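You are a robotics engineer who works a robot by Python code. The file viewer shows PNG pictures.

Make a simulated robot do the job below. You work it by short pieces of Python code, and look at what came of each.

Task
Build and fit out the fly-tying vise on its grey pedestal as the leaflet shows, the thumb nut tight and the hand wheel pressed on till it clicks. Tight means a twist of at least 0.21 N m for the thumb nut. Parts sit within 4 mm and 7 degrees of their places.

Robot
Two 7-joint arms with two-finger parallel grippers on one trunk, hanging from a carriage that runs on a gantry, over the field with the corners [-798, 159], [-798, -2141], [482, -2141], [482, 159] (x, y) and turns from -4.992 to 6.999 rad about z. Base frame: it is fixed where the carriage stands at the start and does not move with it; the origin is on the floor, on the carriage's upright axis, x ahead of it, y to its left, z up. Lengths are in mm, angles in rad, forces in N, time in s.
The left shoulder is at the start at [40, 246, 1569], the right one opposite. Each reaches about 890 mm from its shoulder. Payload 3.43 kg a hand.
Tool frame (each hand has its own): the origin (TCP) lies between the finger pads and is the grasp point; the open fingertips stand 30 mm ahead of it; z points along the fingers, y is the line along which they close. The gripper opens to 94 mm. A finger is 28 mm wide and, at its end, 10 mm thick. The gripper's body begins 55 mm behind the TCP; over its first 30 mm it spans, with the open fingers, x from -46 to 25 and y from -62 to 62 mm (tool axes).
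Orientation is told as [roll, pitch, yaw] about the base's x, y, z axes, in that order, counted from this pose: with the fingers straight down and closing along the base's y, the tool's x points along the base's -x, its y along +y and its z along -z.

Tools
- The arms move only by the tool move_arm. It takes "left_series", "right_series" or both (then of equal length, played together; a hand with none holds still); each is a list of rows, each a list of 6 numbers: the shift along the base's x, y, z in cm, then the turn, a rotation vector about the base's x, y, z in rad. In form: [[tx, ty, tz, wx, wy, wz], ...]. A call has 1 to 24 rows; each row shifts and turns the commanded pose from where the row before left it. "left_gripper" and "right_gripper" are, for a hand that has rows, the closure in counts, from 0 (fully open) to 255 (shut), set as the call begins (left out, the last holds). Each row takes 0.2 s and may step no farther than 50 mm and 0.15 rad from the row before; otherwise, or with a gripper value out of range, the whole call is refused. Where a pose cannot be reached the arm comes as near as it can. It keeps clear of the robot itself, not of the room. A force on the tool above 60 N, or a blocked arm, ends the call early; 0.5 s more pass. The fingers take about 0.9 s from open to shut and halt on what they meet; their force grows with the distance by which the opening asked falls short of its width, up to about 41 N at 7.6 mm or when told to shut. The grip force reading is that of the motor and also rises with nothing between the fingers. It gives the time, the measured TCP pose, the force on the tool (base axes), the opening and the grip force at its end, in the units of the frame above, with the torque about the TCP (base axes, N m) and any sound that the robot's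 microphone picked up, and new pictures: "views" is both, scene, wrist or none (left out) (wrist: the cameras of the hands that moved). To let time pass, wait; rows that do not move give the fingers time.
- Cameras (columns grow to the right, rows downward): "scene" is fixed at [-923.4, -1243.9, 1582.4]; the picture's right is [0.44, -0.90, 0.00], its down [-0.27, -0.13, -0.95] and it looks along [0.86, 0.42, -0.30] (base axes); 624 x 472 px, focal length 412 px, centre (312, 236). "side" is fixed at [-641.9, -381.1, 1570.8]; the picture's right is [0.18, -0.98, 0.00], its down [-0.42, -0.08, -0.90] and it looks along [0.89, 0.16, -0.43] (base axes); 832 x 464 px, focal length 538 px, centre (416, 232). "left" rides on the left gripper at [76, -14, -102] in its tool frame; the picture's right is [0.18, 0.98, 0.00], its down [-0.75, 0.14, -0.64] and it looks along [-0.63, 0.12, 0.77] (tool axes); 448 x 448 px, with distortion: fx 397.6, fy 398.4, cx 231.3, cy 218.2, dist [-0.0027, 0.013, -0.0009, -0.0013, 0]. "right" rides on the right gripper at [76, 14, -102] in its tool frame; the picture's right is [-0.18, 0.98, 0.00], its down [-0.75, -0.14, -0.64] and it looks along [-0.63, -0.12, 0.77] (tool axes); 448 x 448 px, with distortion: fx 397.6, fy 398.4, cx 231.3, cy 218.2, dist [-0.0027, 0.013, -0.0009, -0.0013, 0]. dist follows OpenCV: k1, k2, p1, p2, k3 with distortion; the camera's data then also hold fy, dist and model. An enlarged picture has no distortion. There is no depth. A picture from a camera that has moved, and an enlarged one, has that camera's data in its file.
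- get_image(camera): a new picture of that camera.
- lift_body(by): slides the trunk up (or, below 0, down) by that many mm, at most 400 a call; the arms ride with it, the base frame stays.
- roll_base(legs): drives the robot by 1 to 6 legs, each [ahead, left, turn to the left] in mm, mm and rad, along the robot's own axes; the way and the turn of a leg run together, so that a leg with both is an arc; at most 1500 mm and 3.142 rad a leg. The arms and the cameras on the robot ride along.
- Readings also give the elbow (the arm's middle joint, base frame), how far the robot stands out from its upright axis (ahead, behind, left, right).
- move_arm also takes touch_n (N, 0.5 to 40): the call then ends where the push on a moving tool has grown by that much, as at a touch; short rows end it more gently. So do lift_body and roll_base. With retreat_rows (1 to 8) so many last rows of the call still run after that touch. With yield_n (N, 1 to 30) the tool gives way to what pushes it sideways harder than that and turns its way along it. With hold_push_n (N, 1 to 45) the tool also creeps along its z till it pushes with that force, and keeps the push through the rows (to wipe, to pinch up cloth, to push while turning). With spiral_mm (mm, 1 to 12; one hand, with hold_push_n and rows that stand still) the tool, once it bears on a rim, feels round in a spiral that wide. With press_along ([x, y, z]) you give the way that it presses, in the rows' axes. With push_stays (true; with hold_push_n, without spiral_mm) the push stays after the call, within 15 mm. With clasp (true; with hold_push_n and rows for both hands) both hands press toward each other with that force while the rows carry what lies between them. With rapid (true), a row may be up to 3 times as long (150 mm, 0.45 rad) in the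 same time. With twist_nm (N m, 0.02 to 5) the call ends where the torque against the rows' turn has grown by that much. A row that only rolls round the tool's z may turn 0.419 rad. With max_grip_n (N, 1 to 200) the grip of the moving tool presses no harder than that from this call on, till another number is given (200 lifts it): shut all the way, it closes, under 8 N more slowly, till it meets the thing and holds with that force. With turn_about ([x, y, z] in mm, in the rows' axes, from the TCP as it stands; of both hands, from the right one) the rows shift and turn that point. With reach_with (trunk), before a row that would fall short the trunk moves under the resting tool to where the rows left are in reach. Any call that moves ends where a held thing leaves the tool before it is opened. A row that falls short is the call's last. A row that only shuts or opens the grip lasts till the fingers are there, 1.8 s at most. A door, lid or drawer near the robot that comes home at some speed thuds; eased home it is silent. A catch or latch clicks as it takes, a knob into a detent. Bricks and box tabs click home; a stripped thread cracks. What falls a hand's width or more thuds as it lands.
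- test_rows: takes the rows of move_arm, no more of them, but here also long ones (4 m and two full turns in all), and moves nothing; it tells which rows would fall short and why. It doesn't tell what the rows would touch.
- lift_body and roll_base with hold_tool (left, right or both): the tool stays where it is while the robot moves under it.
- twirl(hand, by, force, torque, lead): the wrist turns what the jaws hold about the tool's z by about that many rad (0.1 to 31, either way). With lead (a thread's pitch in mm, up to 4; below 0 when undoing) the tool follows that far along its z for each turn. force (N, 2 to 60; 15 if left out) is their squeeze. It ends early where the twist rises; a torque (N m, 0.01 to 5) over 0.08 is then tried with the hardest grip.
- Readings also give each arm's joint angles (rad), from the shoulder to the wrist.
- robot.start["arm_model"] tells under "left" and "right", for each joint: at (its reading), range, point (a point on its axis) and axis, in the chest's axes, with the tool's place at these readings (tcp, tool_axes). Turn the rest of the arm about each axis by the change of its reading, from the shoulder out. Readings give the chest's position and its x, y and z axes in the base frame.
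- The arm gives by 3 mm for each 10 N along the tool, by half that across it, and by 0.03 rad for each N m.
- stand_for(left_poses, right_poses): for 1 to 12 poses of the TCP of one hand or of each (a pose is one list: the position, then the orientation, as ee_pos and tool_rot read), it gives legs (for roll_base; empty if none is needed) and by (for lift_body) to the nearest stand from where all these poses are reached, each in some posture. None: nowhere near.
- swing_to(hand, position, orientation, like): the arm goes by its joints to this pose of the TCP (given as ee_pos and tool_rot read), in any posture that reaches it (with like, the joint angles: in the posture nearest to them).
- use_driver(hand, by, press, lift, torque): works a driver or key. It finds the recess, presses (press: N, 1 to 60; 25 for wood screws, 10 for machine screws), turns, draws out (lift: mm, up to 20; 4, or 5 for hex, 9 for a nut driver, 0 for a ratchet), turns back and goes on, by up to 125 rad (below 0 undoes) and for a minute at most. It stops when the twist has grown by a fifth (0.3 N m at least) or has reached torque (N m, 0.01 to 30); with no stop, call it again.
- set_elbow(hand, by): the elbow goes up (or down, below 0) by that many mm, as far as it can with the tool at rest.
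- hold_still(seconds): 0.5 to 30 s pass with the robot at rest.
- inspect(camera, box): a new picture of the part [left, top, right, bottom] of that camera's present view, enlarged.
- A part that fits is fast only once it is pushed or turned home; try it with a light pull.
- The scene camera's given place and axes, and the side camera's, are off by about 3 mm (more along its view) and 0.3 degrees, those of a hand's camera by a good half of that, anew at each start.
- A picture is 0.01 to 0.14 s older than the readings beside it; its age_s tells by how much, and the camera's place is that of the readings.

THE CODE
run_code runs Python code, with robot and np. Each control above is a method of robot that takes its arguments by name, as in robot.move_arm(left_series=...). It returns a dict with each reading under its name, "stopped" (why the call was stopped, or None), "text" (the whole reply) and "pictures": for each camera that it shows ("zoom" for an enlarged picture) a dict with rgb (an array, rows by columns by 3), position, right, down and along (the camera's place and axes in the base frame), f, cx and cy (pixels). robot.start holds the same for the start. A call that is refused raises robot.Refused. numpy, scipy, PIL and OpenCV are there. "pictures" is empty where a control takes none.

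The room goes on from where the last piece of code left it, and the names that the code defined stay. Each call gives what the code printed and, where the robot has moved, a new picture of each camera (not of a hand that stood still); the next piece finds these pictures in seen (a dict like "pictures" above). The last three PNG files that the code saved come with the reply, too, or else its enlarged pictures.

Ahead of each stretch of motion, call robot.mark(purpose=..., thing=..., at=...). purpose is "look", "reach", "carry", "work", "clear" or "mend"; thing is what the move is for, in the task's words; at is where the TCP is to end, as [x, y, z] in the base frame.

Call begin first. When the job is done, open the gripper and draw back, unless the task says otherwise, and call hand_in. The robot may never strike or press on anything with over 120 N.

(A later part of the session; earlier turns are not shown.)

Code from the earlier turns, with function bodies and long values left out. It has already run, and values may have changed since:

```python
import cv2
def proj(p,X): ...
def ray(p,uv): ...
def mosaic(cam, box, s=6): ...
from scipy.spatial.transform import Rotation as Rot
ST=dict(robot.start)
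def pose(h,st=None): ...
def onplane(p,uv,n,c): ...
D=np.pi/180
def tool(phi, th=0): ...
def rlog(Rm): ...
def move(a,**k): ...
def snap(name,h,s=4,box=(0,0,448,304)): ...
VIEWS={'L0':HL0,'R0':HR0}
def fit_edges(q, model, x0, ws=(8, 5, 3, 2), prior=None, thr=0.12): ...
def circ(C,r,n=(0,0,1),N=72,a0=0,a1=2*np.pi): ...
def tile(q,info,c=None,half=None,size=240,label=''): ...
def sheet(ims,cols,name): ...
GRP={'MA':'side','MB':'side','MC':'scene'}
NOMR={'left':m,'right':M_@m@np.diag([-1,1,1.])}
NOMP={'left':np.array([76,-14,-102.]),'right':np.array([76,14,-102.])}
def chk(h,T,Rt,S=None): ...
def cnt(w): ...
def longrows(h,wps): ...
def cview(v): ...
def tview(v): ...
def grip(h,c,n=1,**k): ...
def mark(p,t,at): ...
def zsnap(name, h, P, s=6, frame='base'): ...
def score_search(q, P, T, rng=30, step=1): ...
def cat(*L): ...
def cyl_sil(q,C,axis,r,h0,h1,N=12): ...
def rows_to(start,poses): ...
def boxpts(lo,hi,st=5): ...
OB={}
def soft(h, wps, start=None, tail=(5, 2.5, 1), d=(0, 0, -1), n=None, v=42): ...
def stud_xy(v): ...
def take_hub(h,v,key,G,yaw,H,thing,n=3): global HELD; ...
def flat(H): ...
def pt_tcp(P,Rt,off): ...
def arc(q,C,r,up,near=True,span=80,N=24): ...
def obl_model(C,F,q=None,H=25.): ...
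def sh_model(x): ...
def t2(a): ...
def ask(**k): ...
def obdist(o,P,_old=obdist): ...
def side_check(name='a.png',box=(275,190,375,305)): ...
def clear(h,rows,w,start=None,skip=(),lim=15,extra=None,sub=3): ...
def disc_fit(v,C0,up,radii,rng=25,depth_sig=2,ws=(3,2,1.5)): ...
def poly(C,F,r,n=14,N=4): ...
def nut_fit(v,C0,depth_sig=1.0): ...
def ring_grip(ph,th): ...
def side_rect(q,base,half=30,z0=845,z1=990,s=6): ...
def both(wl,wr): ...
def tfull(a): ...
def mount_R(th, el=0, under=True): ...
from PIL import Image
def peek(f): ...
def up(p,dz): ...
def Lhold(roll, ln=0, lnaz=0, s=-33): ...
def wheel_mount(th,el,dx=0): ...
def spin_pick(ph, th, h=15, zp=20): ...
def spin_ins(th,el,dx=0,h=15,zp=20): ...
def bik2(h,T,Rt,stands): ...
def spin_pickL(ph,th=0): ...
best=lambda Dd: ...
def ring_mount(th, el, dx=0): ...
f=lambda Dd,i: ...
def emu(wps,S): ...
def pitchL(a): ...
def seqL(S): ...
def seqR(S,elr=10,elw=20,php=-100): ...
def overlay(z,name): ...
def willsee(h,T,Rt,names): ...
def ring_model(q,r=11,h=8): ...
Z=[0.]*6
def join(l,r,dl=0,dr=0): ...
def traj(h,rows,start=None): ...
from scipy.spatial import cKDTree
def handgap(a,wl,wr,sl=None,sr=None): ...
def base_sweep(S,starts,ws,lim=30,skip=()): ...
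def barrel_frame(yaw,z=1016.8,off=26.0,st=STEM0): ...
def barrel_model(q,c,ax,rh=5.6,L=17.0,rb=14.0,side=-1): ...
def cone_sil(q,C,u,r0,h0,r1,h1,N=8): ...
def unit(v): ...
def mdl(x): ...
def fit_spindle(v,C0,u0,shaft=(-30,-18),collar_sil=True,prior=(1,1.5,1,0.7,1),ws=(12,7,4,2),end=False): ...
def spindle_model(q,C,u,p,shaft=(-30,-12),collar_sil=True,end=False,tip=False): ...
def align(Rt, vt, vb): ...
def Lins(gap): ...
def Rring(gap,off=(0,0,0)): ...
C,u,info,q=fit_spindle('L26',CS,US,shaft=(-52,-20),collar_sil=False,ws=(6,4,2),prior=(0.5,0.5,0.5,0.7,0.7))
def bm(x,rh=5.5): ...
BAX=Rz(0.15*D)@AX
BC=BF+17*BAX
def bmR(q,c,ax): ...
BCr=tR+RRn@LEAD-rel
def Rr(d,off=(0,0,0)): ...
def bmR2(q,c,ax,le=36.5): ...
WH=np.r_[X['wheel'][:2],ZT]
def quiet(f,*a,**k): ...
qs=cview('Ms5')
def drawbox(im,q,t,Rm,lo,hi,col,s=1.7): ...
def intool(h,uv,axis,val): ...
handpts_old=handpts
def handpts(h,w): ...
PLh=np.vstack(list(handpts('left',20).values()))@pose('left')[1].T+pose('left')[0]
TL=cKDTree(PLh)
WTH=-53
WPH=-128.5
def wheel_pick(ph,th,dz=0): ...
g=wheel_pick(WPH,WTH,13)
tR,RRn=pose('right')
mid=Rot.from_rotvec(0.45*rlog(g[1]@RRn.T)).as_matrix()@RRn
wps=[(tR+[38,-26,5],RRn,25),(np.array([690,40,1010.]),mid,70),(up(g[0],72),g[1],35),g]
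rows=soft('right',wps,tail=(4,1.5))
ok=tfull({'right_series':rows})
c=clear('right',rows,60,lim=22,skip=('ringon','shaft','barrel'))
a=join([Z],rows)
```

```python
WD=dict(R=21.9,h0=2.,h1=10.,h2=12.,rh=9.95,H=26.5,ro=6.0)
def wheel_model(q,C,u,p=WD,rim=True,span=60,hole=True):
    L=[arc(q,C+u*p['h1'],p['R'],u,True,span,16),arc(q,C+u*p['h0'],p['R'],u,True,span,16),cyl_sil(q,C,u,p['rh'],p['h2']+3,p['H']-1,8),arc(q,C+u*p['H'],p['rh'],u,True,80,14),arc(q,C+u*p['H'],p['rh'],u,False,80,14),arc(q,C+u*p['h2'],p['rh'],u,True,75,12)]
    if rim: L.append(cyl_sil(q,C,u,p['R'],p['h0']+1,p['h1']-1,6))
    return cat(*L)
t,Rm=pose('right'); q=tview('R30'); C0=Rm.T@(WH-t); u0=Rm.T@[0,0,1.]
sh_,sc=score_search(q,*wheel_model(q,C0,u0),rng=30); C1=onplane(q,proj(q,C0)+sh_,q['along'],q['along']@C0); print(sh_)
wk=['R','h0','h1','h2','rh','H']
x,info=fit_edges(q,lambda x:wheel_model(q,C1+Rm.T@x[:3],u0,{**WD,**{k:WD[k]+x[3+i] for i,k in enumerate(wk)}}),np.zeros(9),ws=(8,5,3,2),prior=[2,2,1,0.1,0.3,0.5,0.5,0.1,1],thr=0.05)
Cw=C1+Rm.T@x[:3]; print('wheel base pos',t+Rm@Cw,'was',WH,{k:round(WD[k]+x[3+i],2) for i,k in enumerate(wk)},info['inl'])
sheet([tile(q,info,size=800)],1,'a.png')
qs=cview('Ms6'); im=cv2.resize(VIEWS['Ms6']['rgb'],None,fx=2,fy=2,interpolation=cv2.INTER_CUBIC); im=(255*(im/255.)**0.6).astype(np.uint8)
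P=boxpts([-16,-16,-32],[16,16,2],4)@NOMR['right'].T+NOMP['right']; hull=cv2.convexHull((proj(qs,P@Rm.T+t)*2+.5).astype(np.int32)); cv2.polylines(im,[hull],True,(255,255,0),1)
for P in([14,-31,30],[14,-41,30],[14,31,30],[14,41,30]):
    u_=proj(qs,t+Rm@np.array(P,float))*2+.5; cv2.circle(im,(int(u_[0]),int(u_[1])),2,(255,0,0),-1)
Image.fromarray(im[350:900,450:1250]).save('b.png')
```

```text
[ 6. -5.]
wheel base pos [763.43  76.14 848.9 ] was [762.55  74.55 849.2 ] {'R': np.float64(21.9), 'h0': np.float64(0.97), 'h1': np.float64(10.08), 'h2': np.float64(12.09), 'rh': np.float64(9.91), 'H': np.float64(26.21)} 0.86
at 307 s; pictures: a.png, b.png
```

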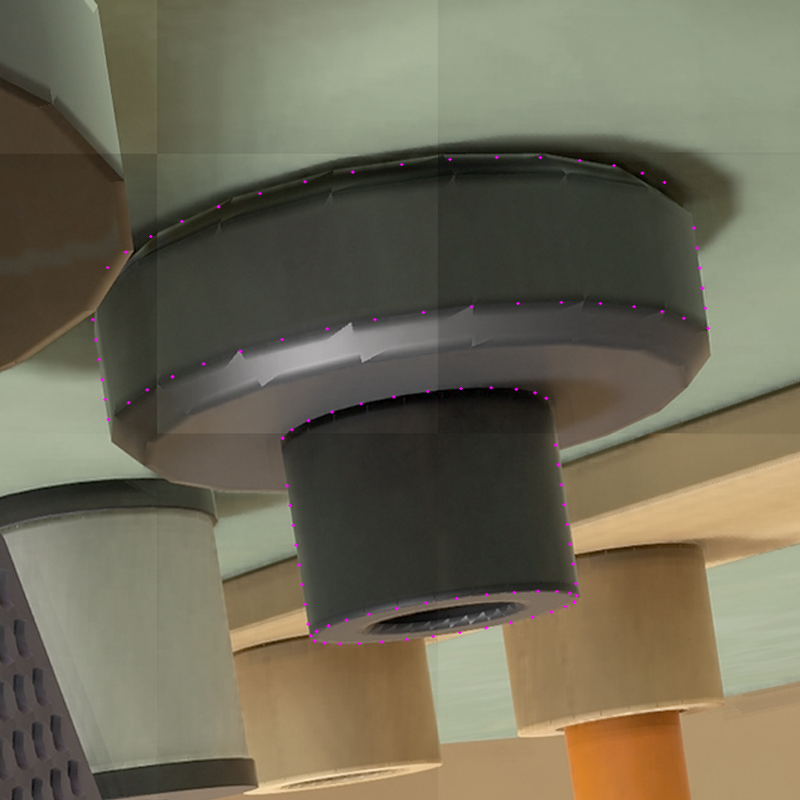

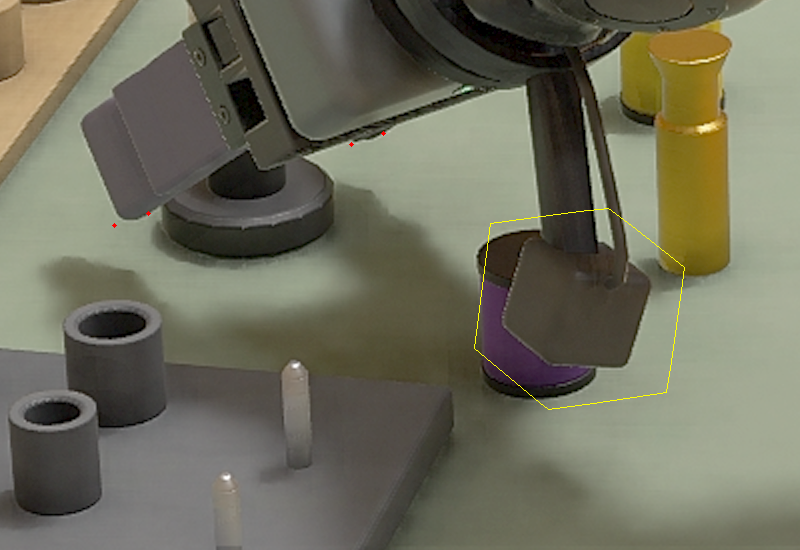

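```python
WD.update(h0=2.0,h1=10.05,h2=12.05,rh=9.92,H=26.1)
desW=np.array([14,0,30.])-1.6*u0; sh=Rm@(Cw-desW); print(sh)
rows=[[sh[0]/10,sh[1]/10,sh[2]*0.35/10,0,0,0],[0,0,sh[2]*0.33/10,0,0,0],[0,0,sh[2]*0.2/10,0,0,0],[0,0,sh[2]*0.12/10,0,0,0]]
print(clear('right',rows,60,lim=14,skip=('wheel',)))
mark('reach','hand wheel',t+sh); r=move({'right_series':rows},touch_n=4)
def fit_wheel(v,C0,u0,rng=20,tilt=0.01,model=None,pr=1.0):
    q=tview(v); model=model or (lambda C,u:wheel_model(q,C,u,rim=False))
    sh_,sc=score_search(q,*model(C0,u0),rng=rng); C1=onplane(q,proj(q,C0)+sh_,q['along'],q['along']@C0)
    x,info=fit_edges(q,lambda x:model(C1+x[:3],unit(u0+np.cross(x[3:]*D,u0))),np.zeros(6),ws=(5,3,2),prior=[pr]*3+[tilt]*3,thr=0.05)
    return C1+x[:3],unit(u0+np.cross(x[3:]*D,u0)),info,q
t,Rm=pose('right'); u0=Rm.T@[0,0,1.]
snap('R31','right',s=4,box=(168,56,280,200)); q=tview('R31')
hubm=lambda q:(lambda C,u:cat(cyl_sil(q,C,u,WD['rh'],15,25,10),arc(q,C+u*WD['H'],WD['rh'],u,True,80,14),arc(q,C+u*WD['h2'],WD['rh'],u,True,70,12),arc(q,C+u*WD['h1'],WD['R'],u,True,40,12)))
Cw,uw,info,q=fit_wheel('R31',desW,u0,model=hubm(q)); print(Cw,'off (base)',Rm@(Cw-desW),info['inl'])
sheet([tile(q,info,size=600,half=250)],1,'a.png')
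```

```text
[  2.49   3.23 -13.41]
close: {('finger', 'table'): (0.4, 4), ('body', 'brass'): (10.9, 2), ('cam', 'plate'): (6.6, 4), ('cam', 'table'): (10.4, 4)}
6.6
t 308.1 stopped: None
  right [753.3, 65.6, 881.4] [0.002, -0.925, 0.894] F [0.0, 0.1, -0.6] T [0.0, -0.01, -0.01] open 59.7 0.1 q [0.344, 0.337, -1.763, 1.141, 0.838, -0.623, 1.087]
  > right joints allow a turn about the tool's z of: [3.142, -4.887]
  > stops so far: 1
[15.64 -1.2  29.96] off (base) [ 0.3  -1.54  0.31] 0.8793103448275862
at 308 s; pictures: scene, right, left, side, a.png
```

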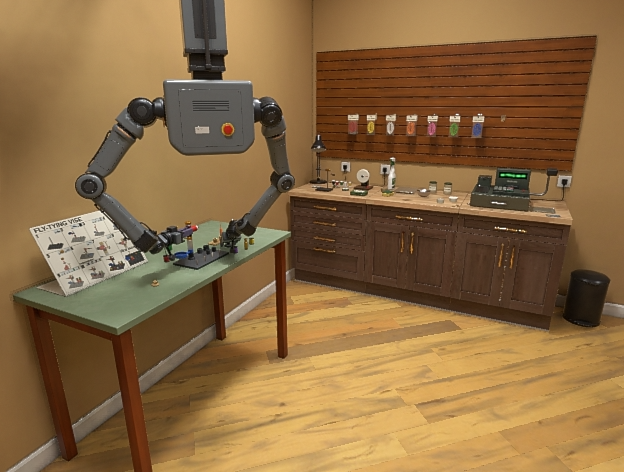

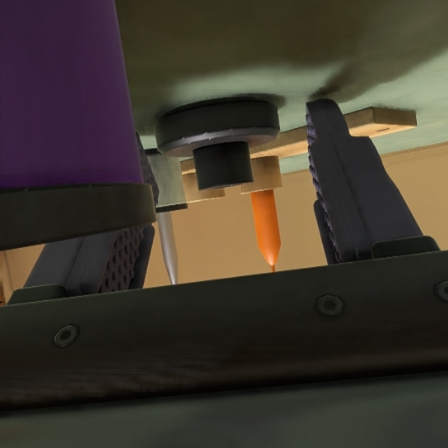

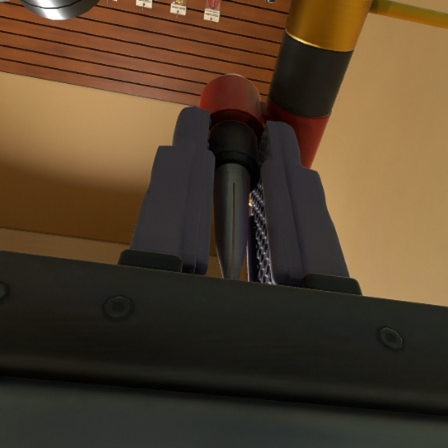

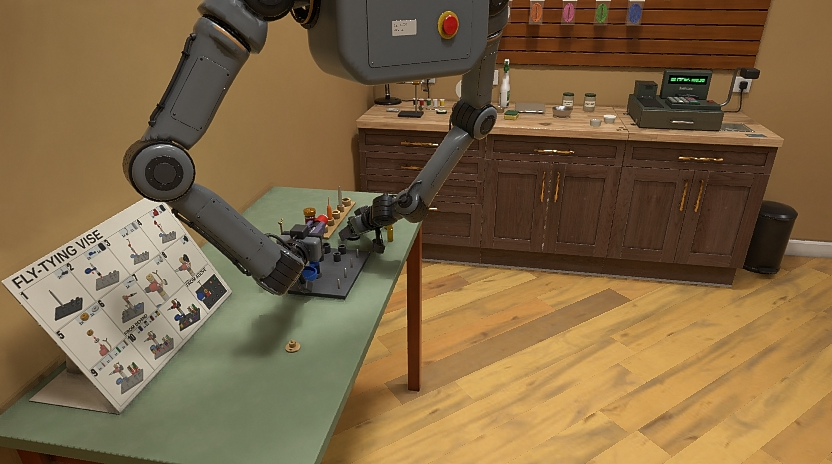

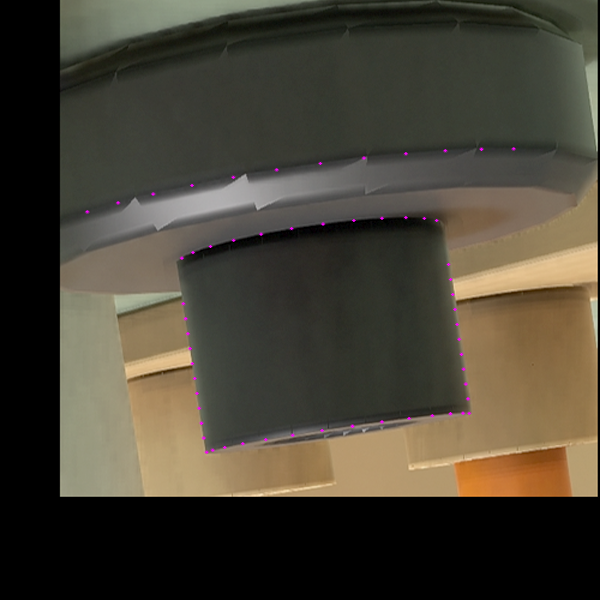

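```python
grip('right',255,max_grip_n=200)
t,Rm=pose('right'); u0=Rm.T@[0,0,1.]
snap('gR31','right',s=4,box=(112,56,336,200)); q=tview('gR31')
Cw,uw,info,q=fit_wheel('gR31',Cw*[1,0,1],u0,model=hubm(q),tilt=1); print(Cw,uw,u0,info['inl'])
sheet([tile(q,info,size=700,half=330)],1,'a.png')
```

```text
t 309.2 stopped: None
  right [752.8, 65.4, 881.3] [0.003, -0.924, 0.891] F [0.5, 0.8, 0.3] T [-0.01, 0.0, 0.02] open 41.9 41.0 q [0.342, 0.337, -1.763, 1.141, 0.84, -0.623, 1.086]
  > right joints allow a turn about the tool's z of: [3.142, -4.887]
  > stops so far: 1
[15.9  -0.02 29.49] [-0.81 -0.   -0.58] [-0.8  0.  -0.6] 0.8103448275862069
at 309 s; pictures: scene, right, side, a.png
```

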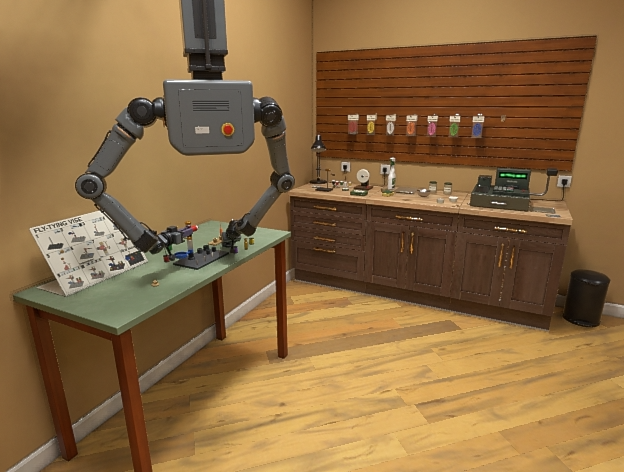

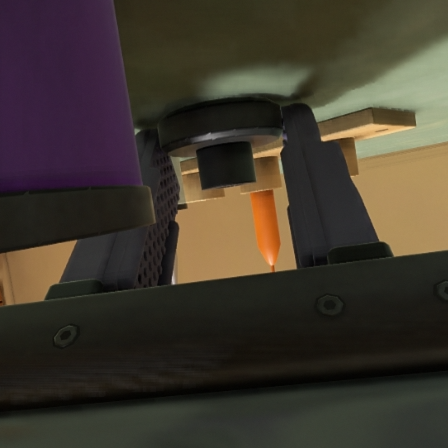

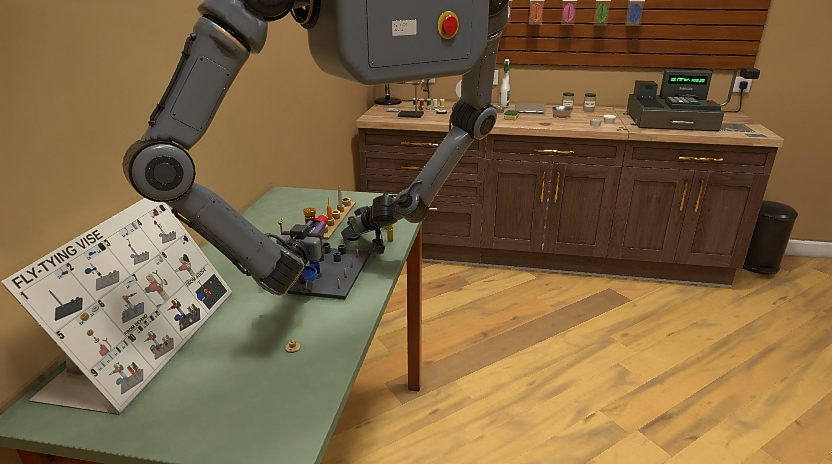

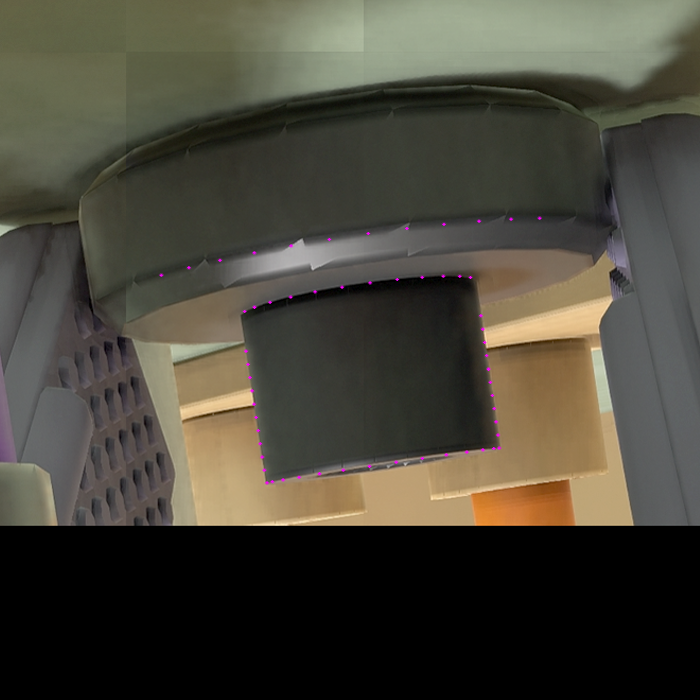

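```python
OB.pop('wheel',None); OB.pop('wheelhub',None)
CW=Cw.copy(); UW=unit(uw+2*u0); HUB=CW+WD['H']*UW
RW=align(mount_R(53,8,True),UW,-BAX)
BCm=(BC+BCr)/2
def Rw(d,off=(0,0,0)): return BCm+d*BAX+np.array(off,float)-RW@HUB,RW
t,Rm=pose('right')
mid=Rot.from_rotvec(0.6*rlog(RW@Rm.T)).as_matrix()@Rm
wps=[(up(t,65),Rm,30),(np.array([680,40,1015.]),mid,60),(Rw(38.2+34,(0,-8,0))[0],RW,25),Rw(38.2+8)]
rows=soft('right',wps,tail=(3,1.5),d=-BAX,v=38); ok=tfull({'right_series':rows}); print(len(rows),ok)
heldW=np.vstack([circ(CW+h*UW,r_,UW,24)[0] for h,r_ in((0,22),(12,22),(26,10))])
c=clear('right',rows,43,lim=20,extra=heldW); hg=handgap(join([Z],rows),20,43); print(hg)
if ok=='OK' and c>5 and min(hg)>7:
    mark('carry','hand wheel',Rw(46.2)[0]); r=move({'right_series':rows}); print(pose('right')[0]-Rw(46.2)[0],rlog(pose('right')[1]@RW.T)/D)
    q=snap('R32','right',s=4,box=(112,56,336,304)); Image.fromarray((255*(q['rgb']/255.)**0.7).astype(np.uint8)).save('a.png')
    z=zsnap('L32r','left',BC+50*BAX,s=3.5); Image.fromarray((255*(z['rgb']/255.)**0.6).astype(np.uint8)).save('b.png')
    M=mosaic('side',[290,185,380,270]); VIEWS['Ms7']=M; GRP['Ms7']='side'; Image.fromarray((255*(M['rgb']/255.)**0.7).astype(np.uint8)).resize((900,850),Image.LANCZOS).save('c.png')
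```

```text
21 OK
close: {('finger', 'table'): (8.2, 1), ('body', 'brass'): (13.1, 1), ('cam', 'purple'): (14.8, 1), ('cam', 'plate'): (13.3, 1), ('cam', 'table'): (18.8, 1), ('held', 'table'): (6.8, 1), ('finger', 'shaft'): (16.1, 21), ('finger', 'ringon'): (11.6, 21), ('held', 'shaft'): (7.8, 21), ('finger', 'barrel'): (12.6, 21)}
[151, 151, 150, 142, 133, 126, 120, 116, 113, 110, 109, 103, 97, 82, 68, 56, 44, 32, 18, 13, 13, 13]
t 313.8 stopped: None
  right [545.0, 59.8, 1018.4] [-1.457, 0.083, 2.515] F [-1.0, 0.0, 0.4] T [0.0, 0.02, 0.02] open 41.9 40.4 q [-0.278, 0.003, -1.326, 1.173, 1.264, 0.3, -1.311]
  > right joints allow a turn about the tool's z of: [2.793, -1.745]
  > stops so far: 1
[ 1.14  0.33 -1.08] [-0.06 -0.02  0.26]
at 314 s; pictures: scene, right, left, side, a.png, b.png, c.png
```

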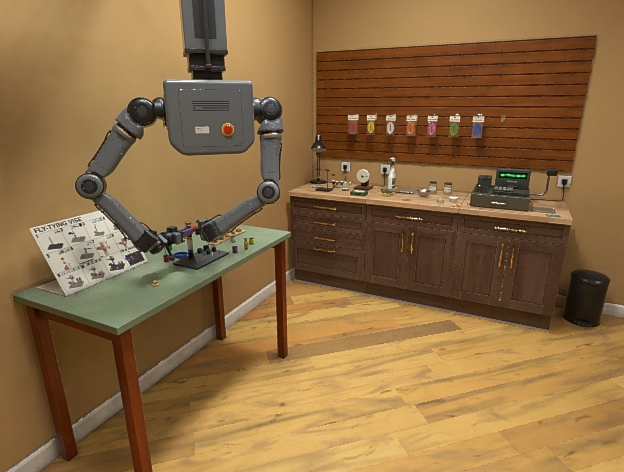

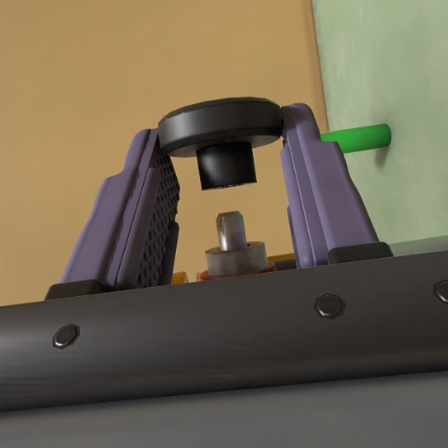

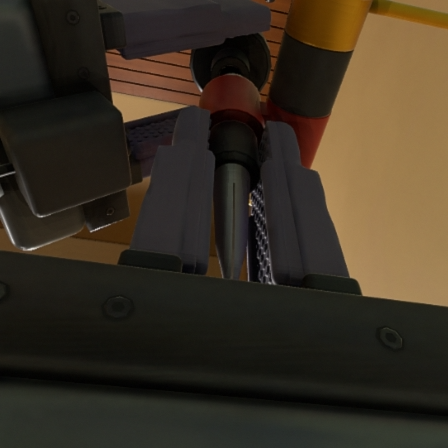

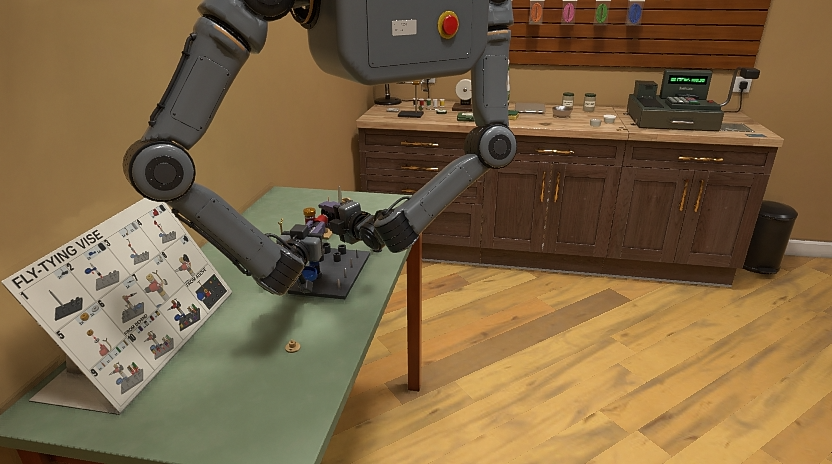

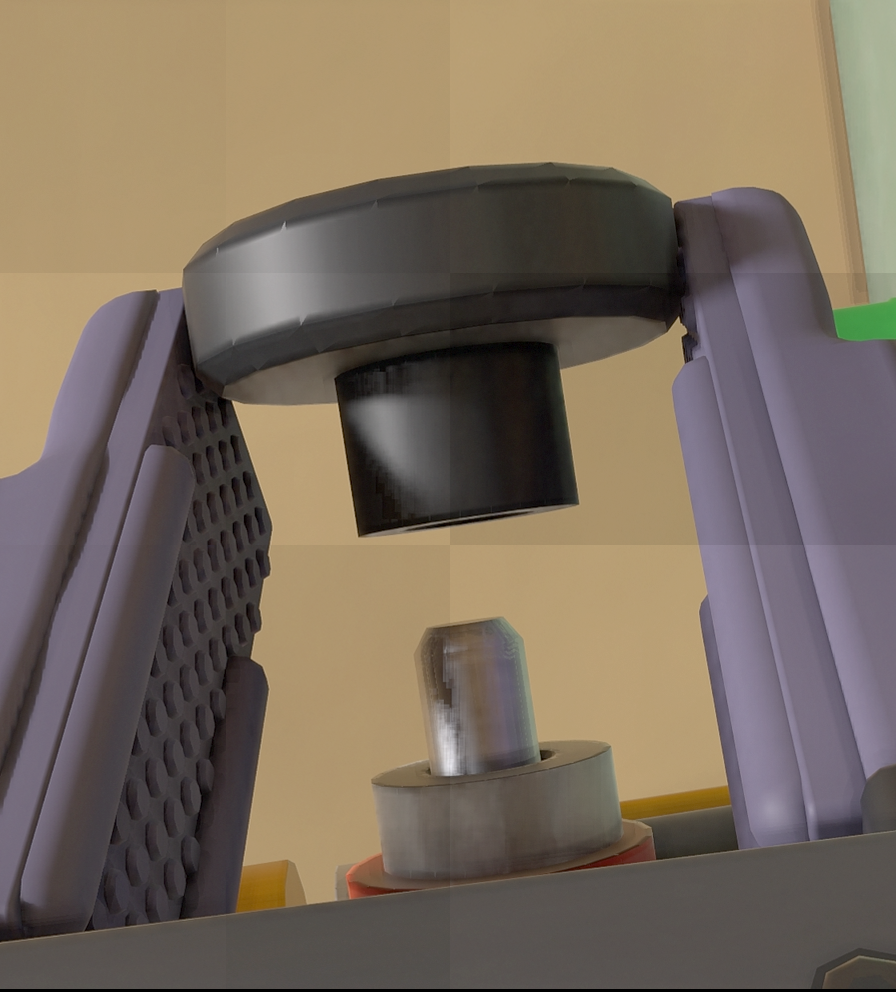

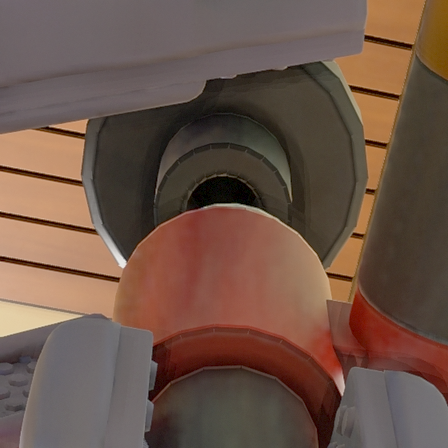

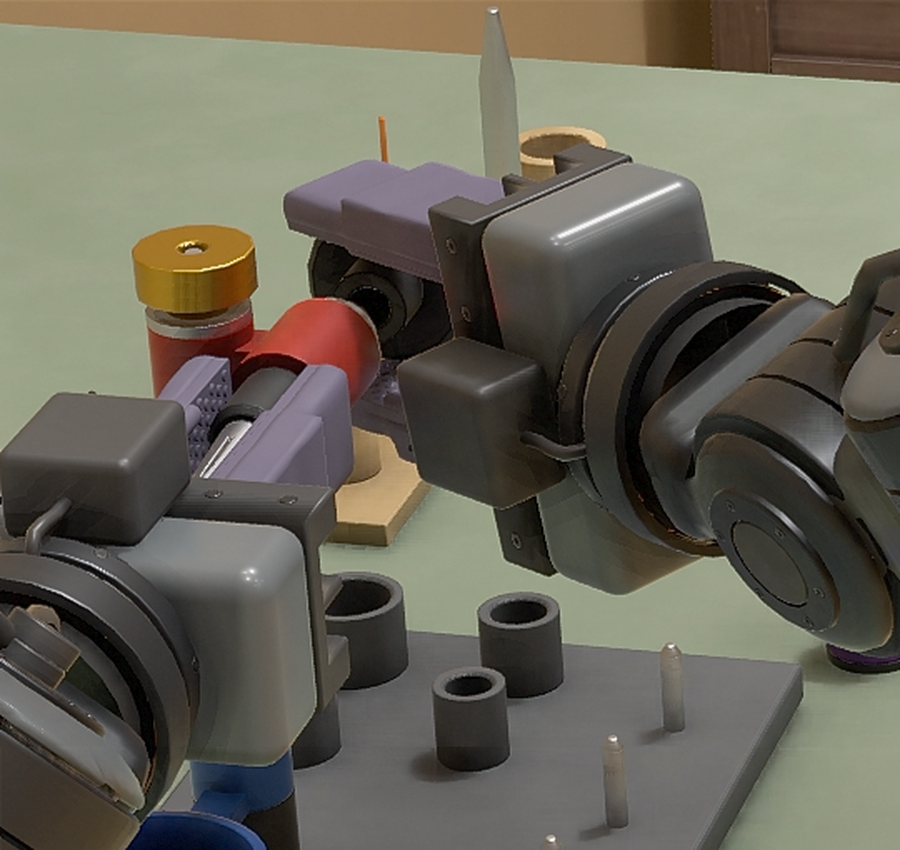

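```python
def wheel_full(q):
    return lambda C,u:cat(cyl_sil(q,C,u,WD['rh'],16,25,10),arc(q,C+u*WD['H'],WD['rh'],u,False,80,14),arc(q,C+u*WD['H'],WD['rh'],u,True,80,14),arc(q,C+u*WD['h2'],WD['rh'],u,True,70,12),arc(q,C+u*WD['h1'],WD['R']-.2,u,True,60,16),arc(q,C,19.8,u,True,50,14),arc(q,C+u*12.05,19.8,u,True,60,14))
def measure_wheel(vR,vL,dguess,show='a.png',shaft=True):
    tR,RRn=pose('right'); q=tview(vR); a0=RRn.T@BAX
    Cw,uw,i1,_=fit_wheel(vR,CW,UW,rng=8,model=wheel_full(q),tilt=1.5,pr=0.7)
    H=Cw+WD['H']*uw; c0=H-dguess*a0
    def sm(c,ax):
        L=[arc(q,c+25*ax,10.9,ax,True,80,16),cyl_sil(q,c,ax,10.95,18,24,6),arc(q,c+17*ax,10.9,ax,True,70,14)]
        if shaft: L+=[cyl_sil(q,c,ax,4.95,27,min(35,dguess-1),8)]
        return cat(*L)
    sh_,sc=score_search(q,*sm(c0,a0),rng=35); c1=onplane(q,proj(q,c0)+sh_,q['along'],q['along']@c0)
    x,i2=fit_edges(q,lambda x:sm(c1+x,a0),np.zeros(3),ws=(5,3,2),prior=[1.5]*3,thr=0.05); cb=c1+x
    dR=RRn@(H-cb); print('R cam: hub face rel barrel centre',dR,'wheel axis (deg)',-RRn@uw/D,'slip',Cw-CW,'inl',i1['inl'],i2['inl'])
    ims=[tile(q,i1,size=450),tile(q,i2,size=450)]
    if vL:
        tL,RLn=pose('left'); ql=tview(vL); aL=RLn.T@BAX; cL=C+aL*17.8
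        xb,ib=fit_edges(ql,lambda x:cat(arc(ql,cL+x-17*aL,13.9,aL,True,40,14),arc(ql,cL+x+17*aL,13.9,aL,True,80,20),cyl_sil(ql,cL+x,aL,14,0,15,8)),np.zeros(3),ws=(5,3,2),prior=[0.5,0.5,0.5],thr=0.05)
        r0=cL+xb+RLn.T@dR
        xr,ir=fit_edges(ql,lambda x:cat(arc(ql,r0+[x[0],x[1],0],9.9,aL,True,85,20),arc(ql,r0+[x[0],x[1],14],9.9,aL,True,70,16),cyl_sil(ql,r0+[x[0],x[1],0],aL,9.92,1,13,6)),np.zeros(2),ws=(6,4,3,2),prior=[2,2],thr=0.03)
        print('L cam',dR+RLn@np.r_[xr,0],ir['inl']); ims+=[tile(ql,ib,size=450,half=170),tile(ql,ir,size=450,half=170)]
    sheet(ims,2,show); return dR,Cw,uw,cb
dR,Cw,uw,cb=measure_wheel('R32','L32r',47)
q=tview('R32'); tR,RRn=pose('right'); a0=RRn.T@BAX
s_=np.linalg.lstsq(np.c_[a0,-ray(q,(466,622))],q['position']-cb,rcond=None)[0]; print('shaft end from barrel centre',s_[0])
```

```text
R cam: hub face rel barrel centre [47.05 -1.11 -1.18] wheel axis (deg) [57.29  0.4  -0.11] slip [-0.43  0.02  0.41] inl 0.8461538461538461 0.6551724137931034
L cam [47.05 -0.48 -1.63] 0.75
shaft end from barrel centre 38.01730447766228
at 314 s; pictures: a.png
```

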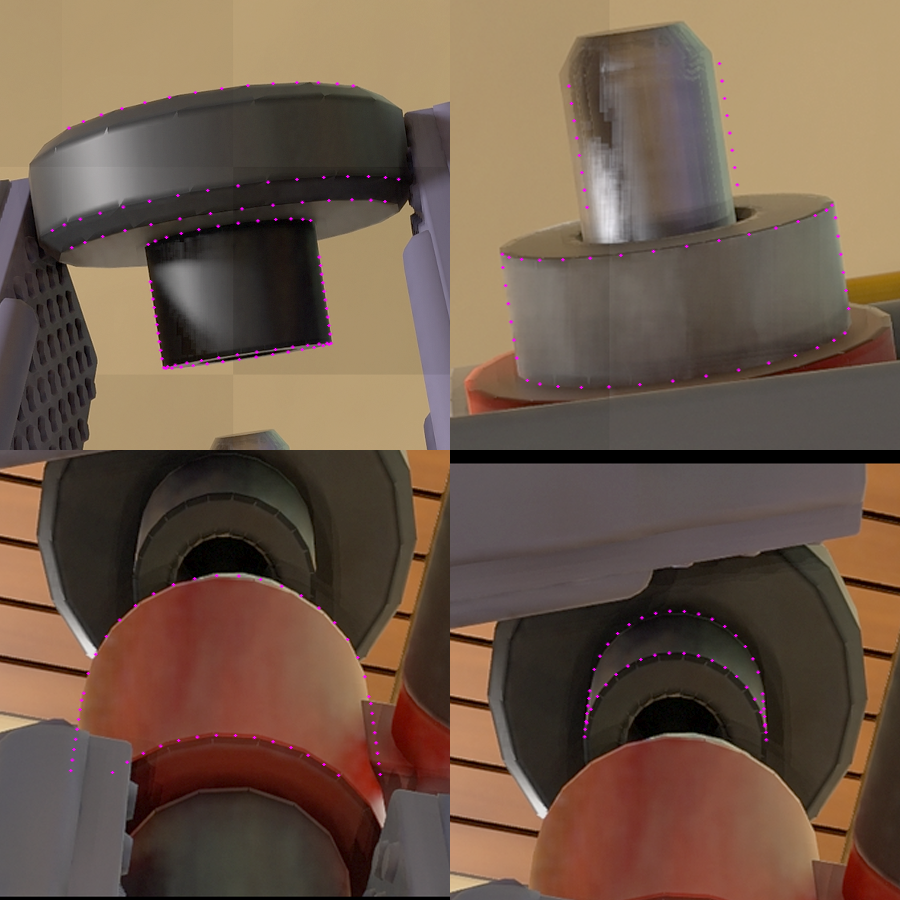

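```python
tR,RRn=pose('right'); steps=[3,3,2,2,2,2,2,2,1.5,1.5,1]; cs=np.cumsum(steps); p1=tR+[0,0.5,1.65]
rows=rows_to((tR,RRn),[(p1-BAX*s,RRn) for s in cs]); ok=tfull({'right_series':rows}); print(ok)
if ok=='OK':
    mark('carry','hand wheel',p1-BAX*cs[-1]); r=move({'right_series':rows},touch_n=5); print(pose('right')[0]-p1,'left F',ST['left_wrist_force'],ST['left_ee_pos'])
    q=snap('R33','right',s=4,box=(168,56,280,280)); Image.fromarray((255*(q['rgb']/255.)**0.7).astype(np.uint8)).save('b.png')
    z=zsnap('L33z','left',C,s=4,frame='tool'); Image.fromarray((255*(z['rgb']/255.)**0.6).astype(np.uint8)).save('c.png')
```

```text
OK
t 316.3 stopped: None
  right [524.5, 59.0, 1019.5] [-1.455, 0.084, 2.509] F [2.8, 1.4, -0.5] T [-0.02, 0.09, -0.18] open 41.9 40.8 q [-0.333, -0.052, -1.276, 1.14, 1.236, 0.375, -1.342]
  > right joints allow a turn about the tool's z of: [1.92, -1.745]
  > heard: snap
  > stops so far: 1
[-20.5   -1.3   -0.55] left F [-1.5, -1.6, -2.1] [451.8, 73.7, 1016.5]
at 316 s; pictures: scene, right, left, side, b.png, c.png
```

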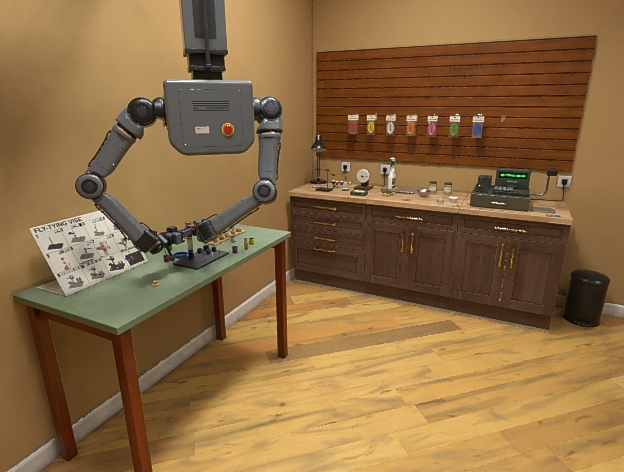

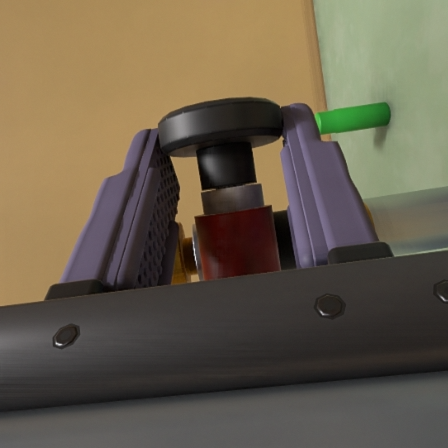

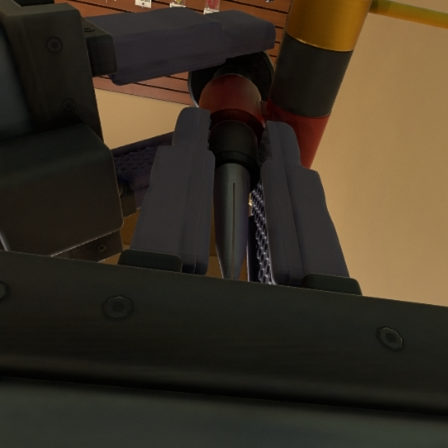

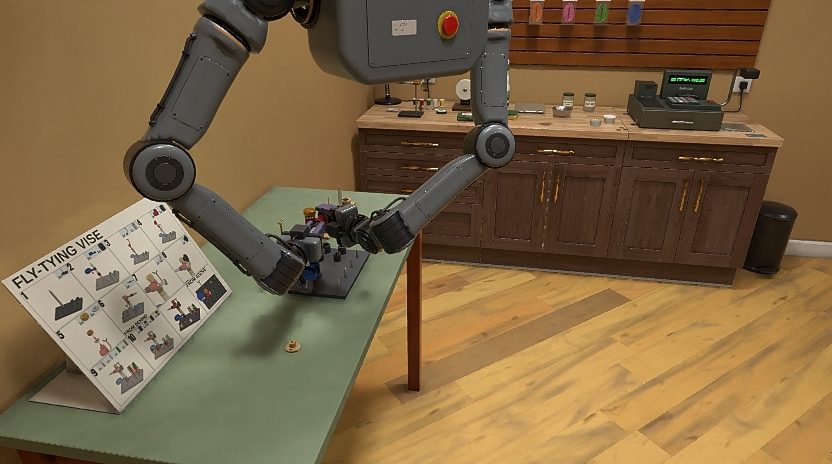

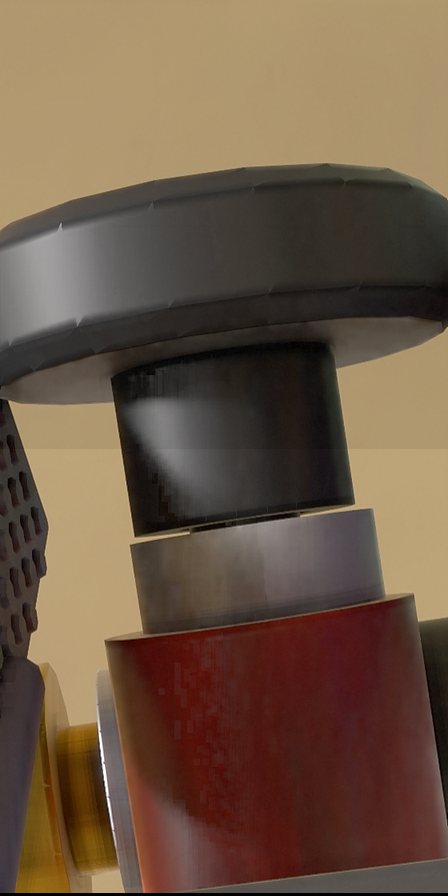

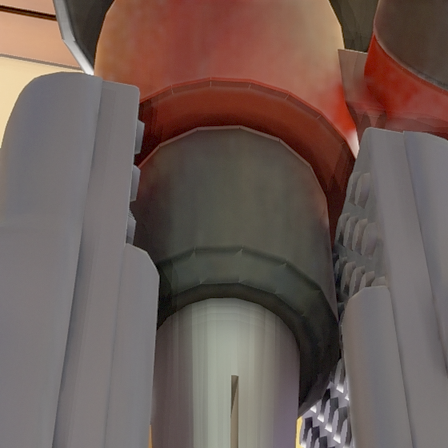

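```python
a={'left_series':[[0.1,0,0,0,0,0]]*3+[Z]*3,'right_series':[[-0.08,0,0,0,0,0]]*3+[Z]*3}
print(tfull(a))
mark('work','hand wheel',pose('right')[0]); r=move(a); print('mean',r.get('left_mean force'),r.get('right_mean force'))
q=snap('R34','right',s=4,box=(168,56,280,280)); Image.fromarray((255*(q['rgb']/255.)**0.7).astype(np.uint8)).save('b.png')
```

```text
OK
t 317.6 stopped: None
  left [451.4, 74.4, 1016.4] [-1.158, -1.57, 1.163] F [-7.8, 1.3, -1.3] T [-0.02, -0.08, 0.03] open 19.0 41.1 q [-0.134, 0.763, -1.564, 1.494, 1.049, 0.627, 0.616]
  right [524.0, 58.8, 1019.1] [-1.456, 0.083, 2.507] F [9.0, -1.1, 1.3] T [0.02, 0.17, -0.06] open 41.9 40.6 q [-0.335, -0.056, -1.274, 1.134, 1.237, 0.379, -1.339]
  > left joints allow a turn about the tool's z of: [3.665, -3.665]
  > right joints allow a turn about the tool's z of: [1.745, -1.745]
  > stops so far: 1
mean [-8.12, 1.29, -2.02] [8.16, -1.05, 0.81]
at 318 s; pictures: scene, left, side, b.png
```

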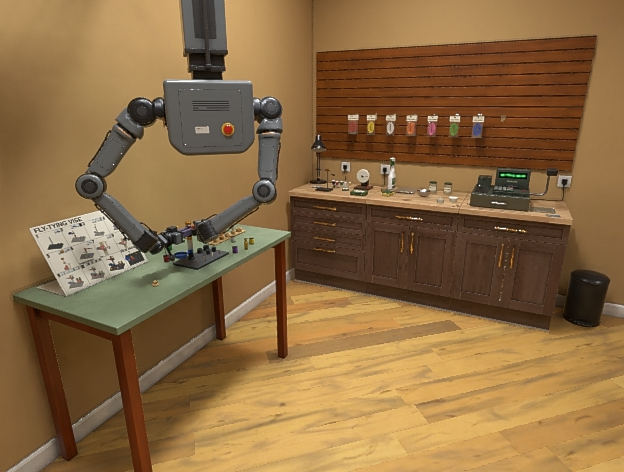

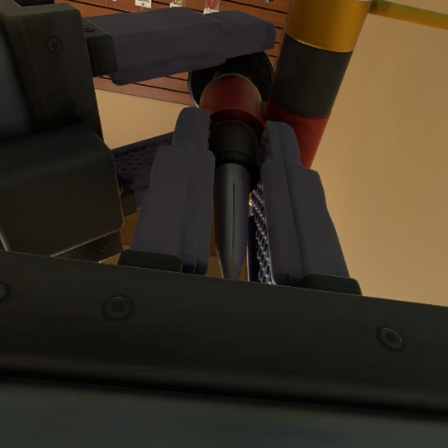

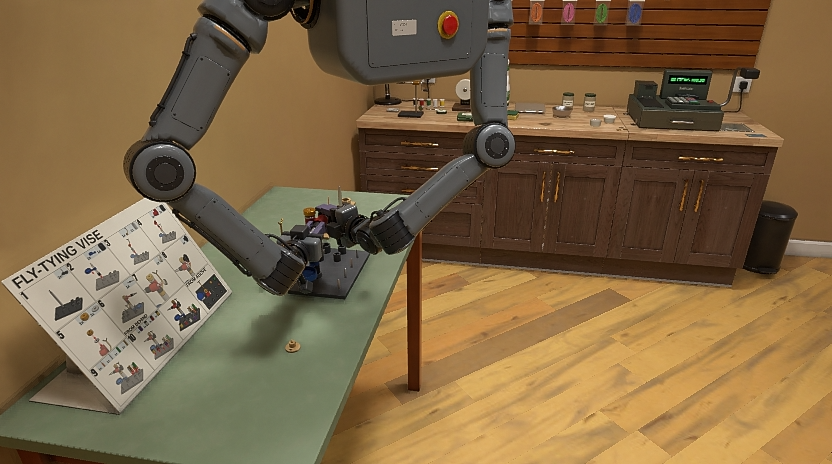

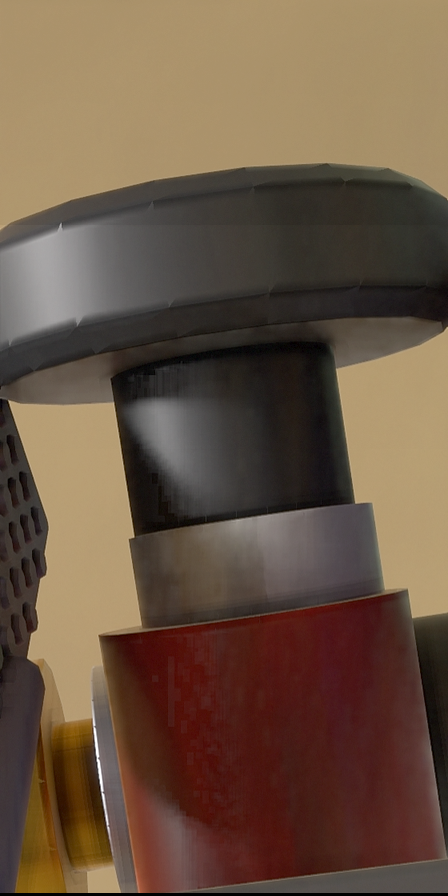

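```python
a={'left_series':[[-0.18,0,0,0,0,0]]*3+[Z]*3,'right_series':[[0.16,0,0,0,0,0]]*3+[Z]*3}
mark('work','hand wheel',pose('right')[0]); r=move(a); print('mean',r.get('left_mean force'),r.get('right_mean force'))
q=snap('R35','right',s=4,box=(168,56,280,280)); Image.fromarray((255*(q['rgb']/255.)**0.7).astype(np.uint8)).save('b.png')
z=zsnap('L35z','left',C,s=4,frame='tool'); Image.fromarray((255*(z['rgb']/255.)**0.6).astype(np.uint8)).save('c.png')
```

```text
t 318.9 stopped: None
  left [451.4, 74.6, 1016.5] [-1.719, -1.567, 1.725] F [2.7, -0.7, -1.5] T [0.02, 0.04, 0.03] open 19.0 41.2 q [-0.136, 0.763, -1.56, 1.494, 1.049, 0.627, 0.618]
  right [524.1, 59.0, 1019.3] [-1.454, 0.084, 2.512] F [-1.9, 0.7, 0.6] T [-0.01, 0.0, -0.1] open 41.9 41.0 q [-0.333, -0.051, -1.276, 1.14, 1.232, 0.377, -1.342]
  > left joints allow a turn about the tool's z of: [3.665, -3.665]
  > right joints allow a turn about the tool's z of: [1.92, -1.745]
  > stops so far: 1
mean [2.74, -1.22, -1.11] [-2.1, 0.39, 0.05]
at 319 s; pictures: scene, left, side, b.png, c.png
```

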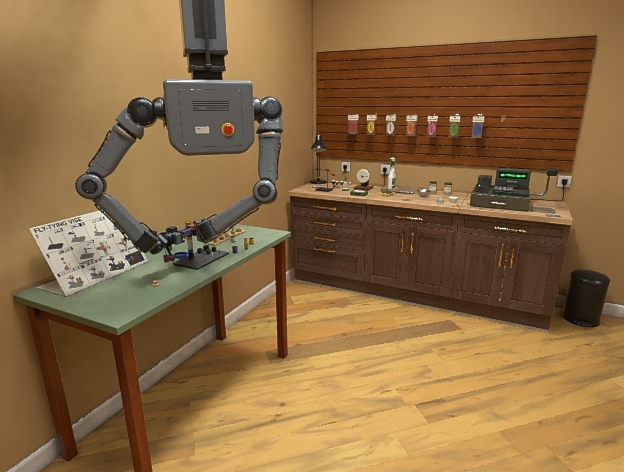

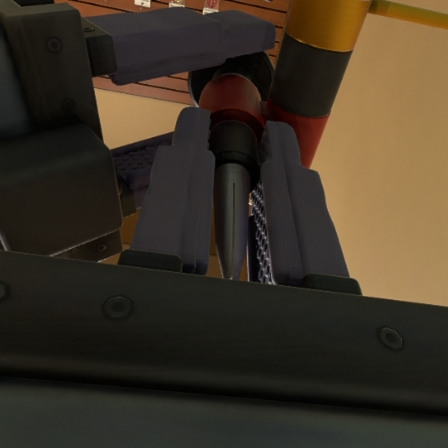

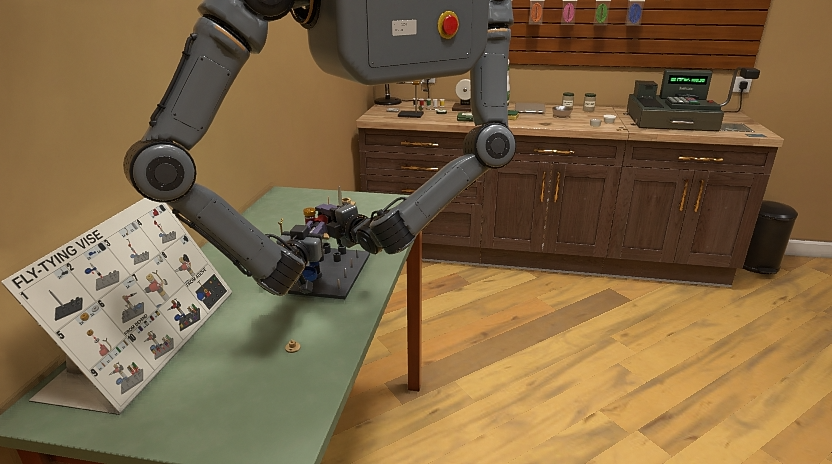

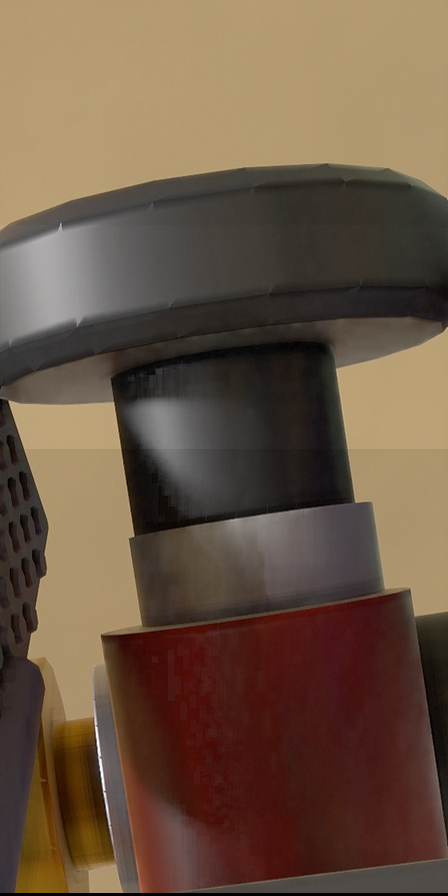

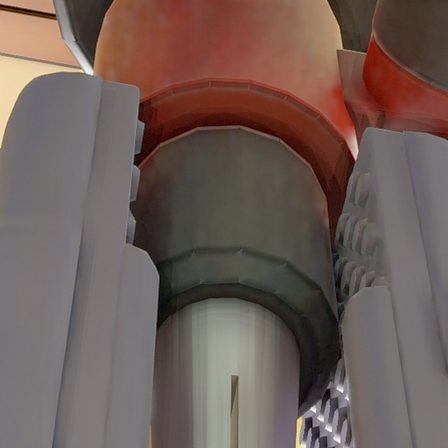

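```python
ims=[]
for v in('L27z','L28z','L33z','L35z'):
    q=tview(v)
    x1,i1=fit_edges(q,lambda x:arc(q,C-u*x[0]+[0,x[1],0],9.94,u,True,55,24),[0.5,0],ws=(5,3,2),prior=[2,1],thr=0.05)
    x2,i2=fit_edges(q,lambda x:arc(q,C-u*x[0]+[0,x[1],0],13.9,u,True,40,24),[1.2,0],ws=(4,3,2),prior=[2,1],thr=0.05)
    print(v,x1,x2,'gap',round(x2[0]-x1[0],2))
    ims.append((255*(cv2.resize(q['rgb'][40:170,130:310],None,fx=3,fy=3,interpolation=cv2.INTER_CUBIC)/255.).clip(0,1)**0.55).astype(np.uint8))
sheet(ims,2,'a.png')
q=snap('R35f','right',s=3,box=(150,200,300,300)); Image.fromarray((255*(q['rgb']/255.)**0.6).astype(np.uint8)).save('b.png')
M=mosaic('side',[295,200,345,250]); Image.fromarray((255*(M['rgb']/255.)**0.6).astype(np.uint8)).resize((900,900),Image.LANCZOS).save('c.png')
```

```text
L27z [0.56 0.02] [1.91 0.05] gap 1.35
L28z [0.56 0.02] [ 1.42 -0.04] gap 0.86
L33z [0.59 0.02] [ 1.43 -0.13] gap 0.84
L35z [0.59 0.03] [ 1.3  -0.19] gap 0.71
at 319 s; pictures: a.png, b.png, c.png
```

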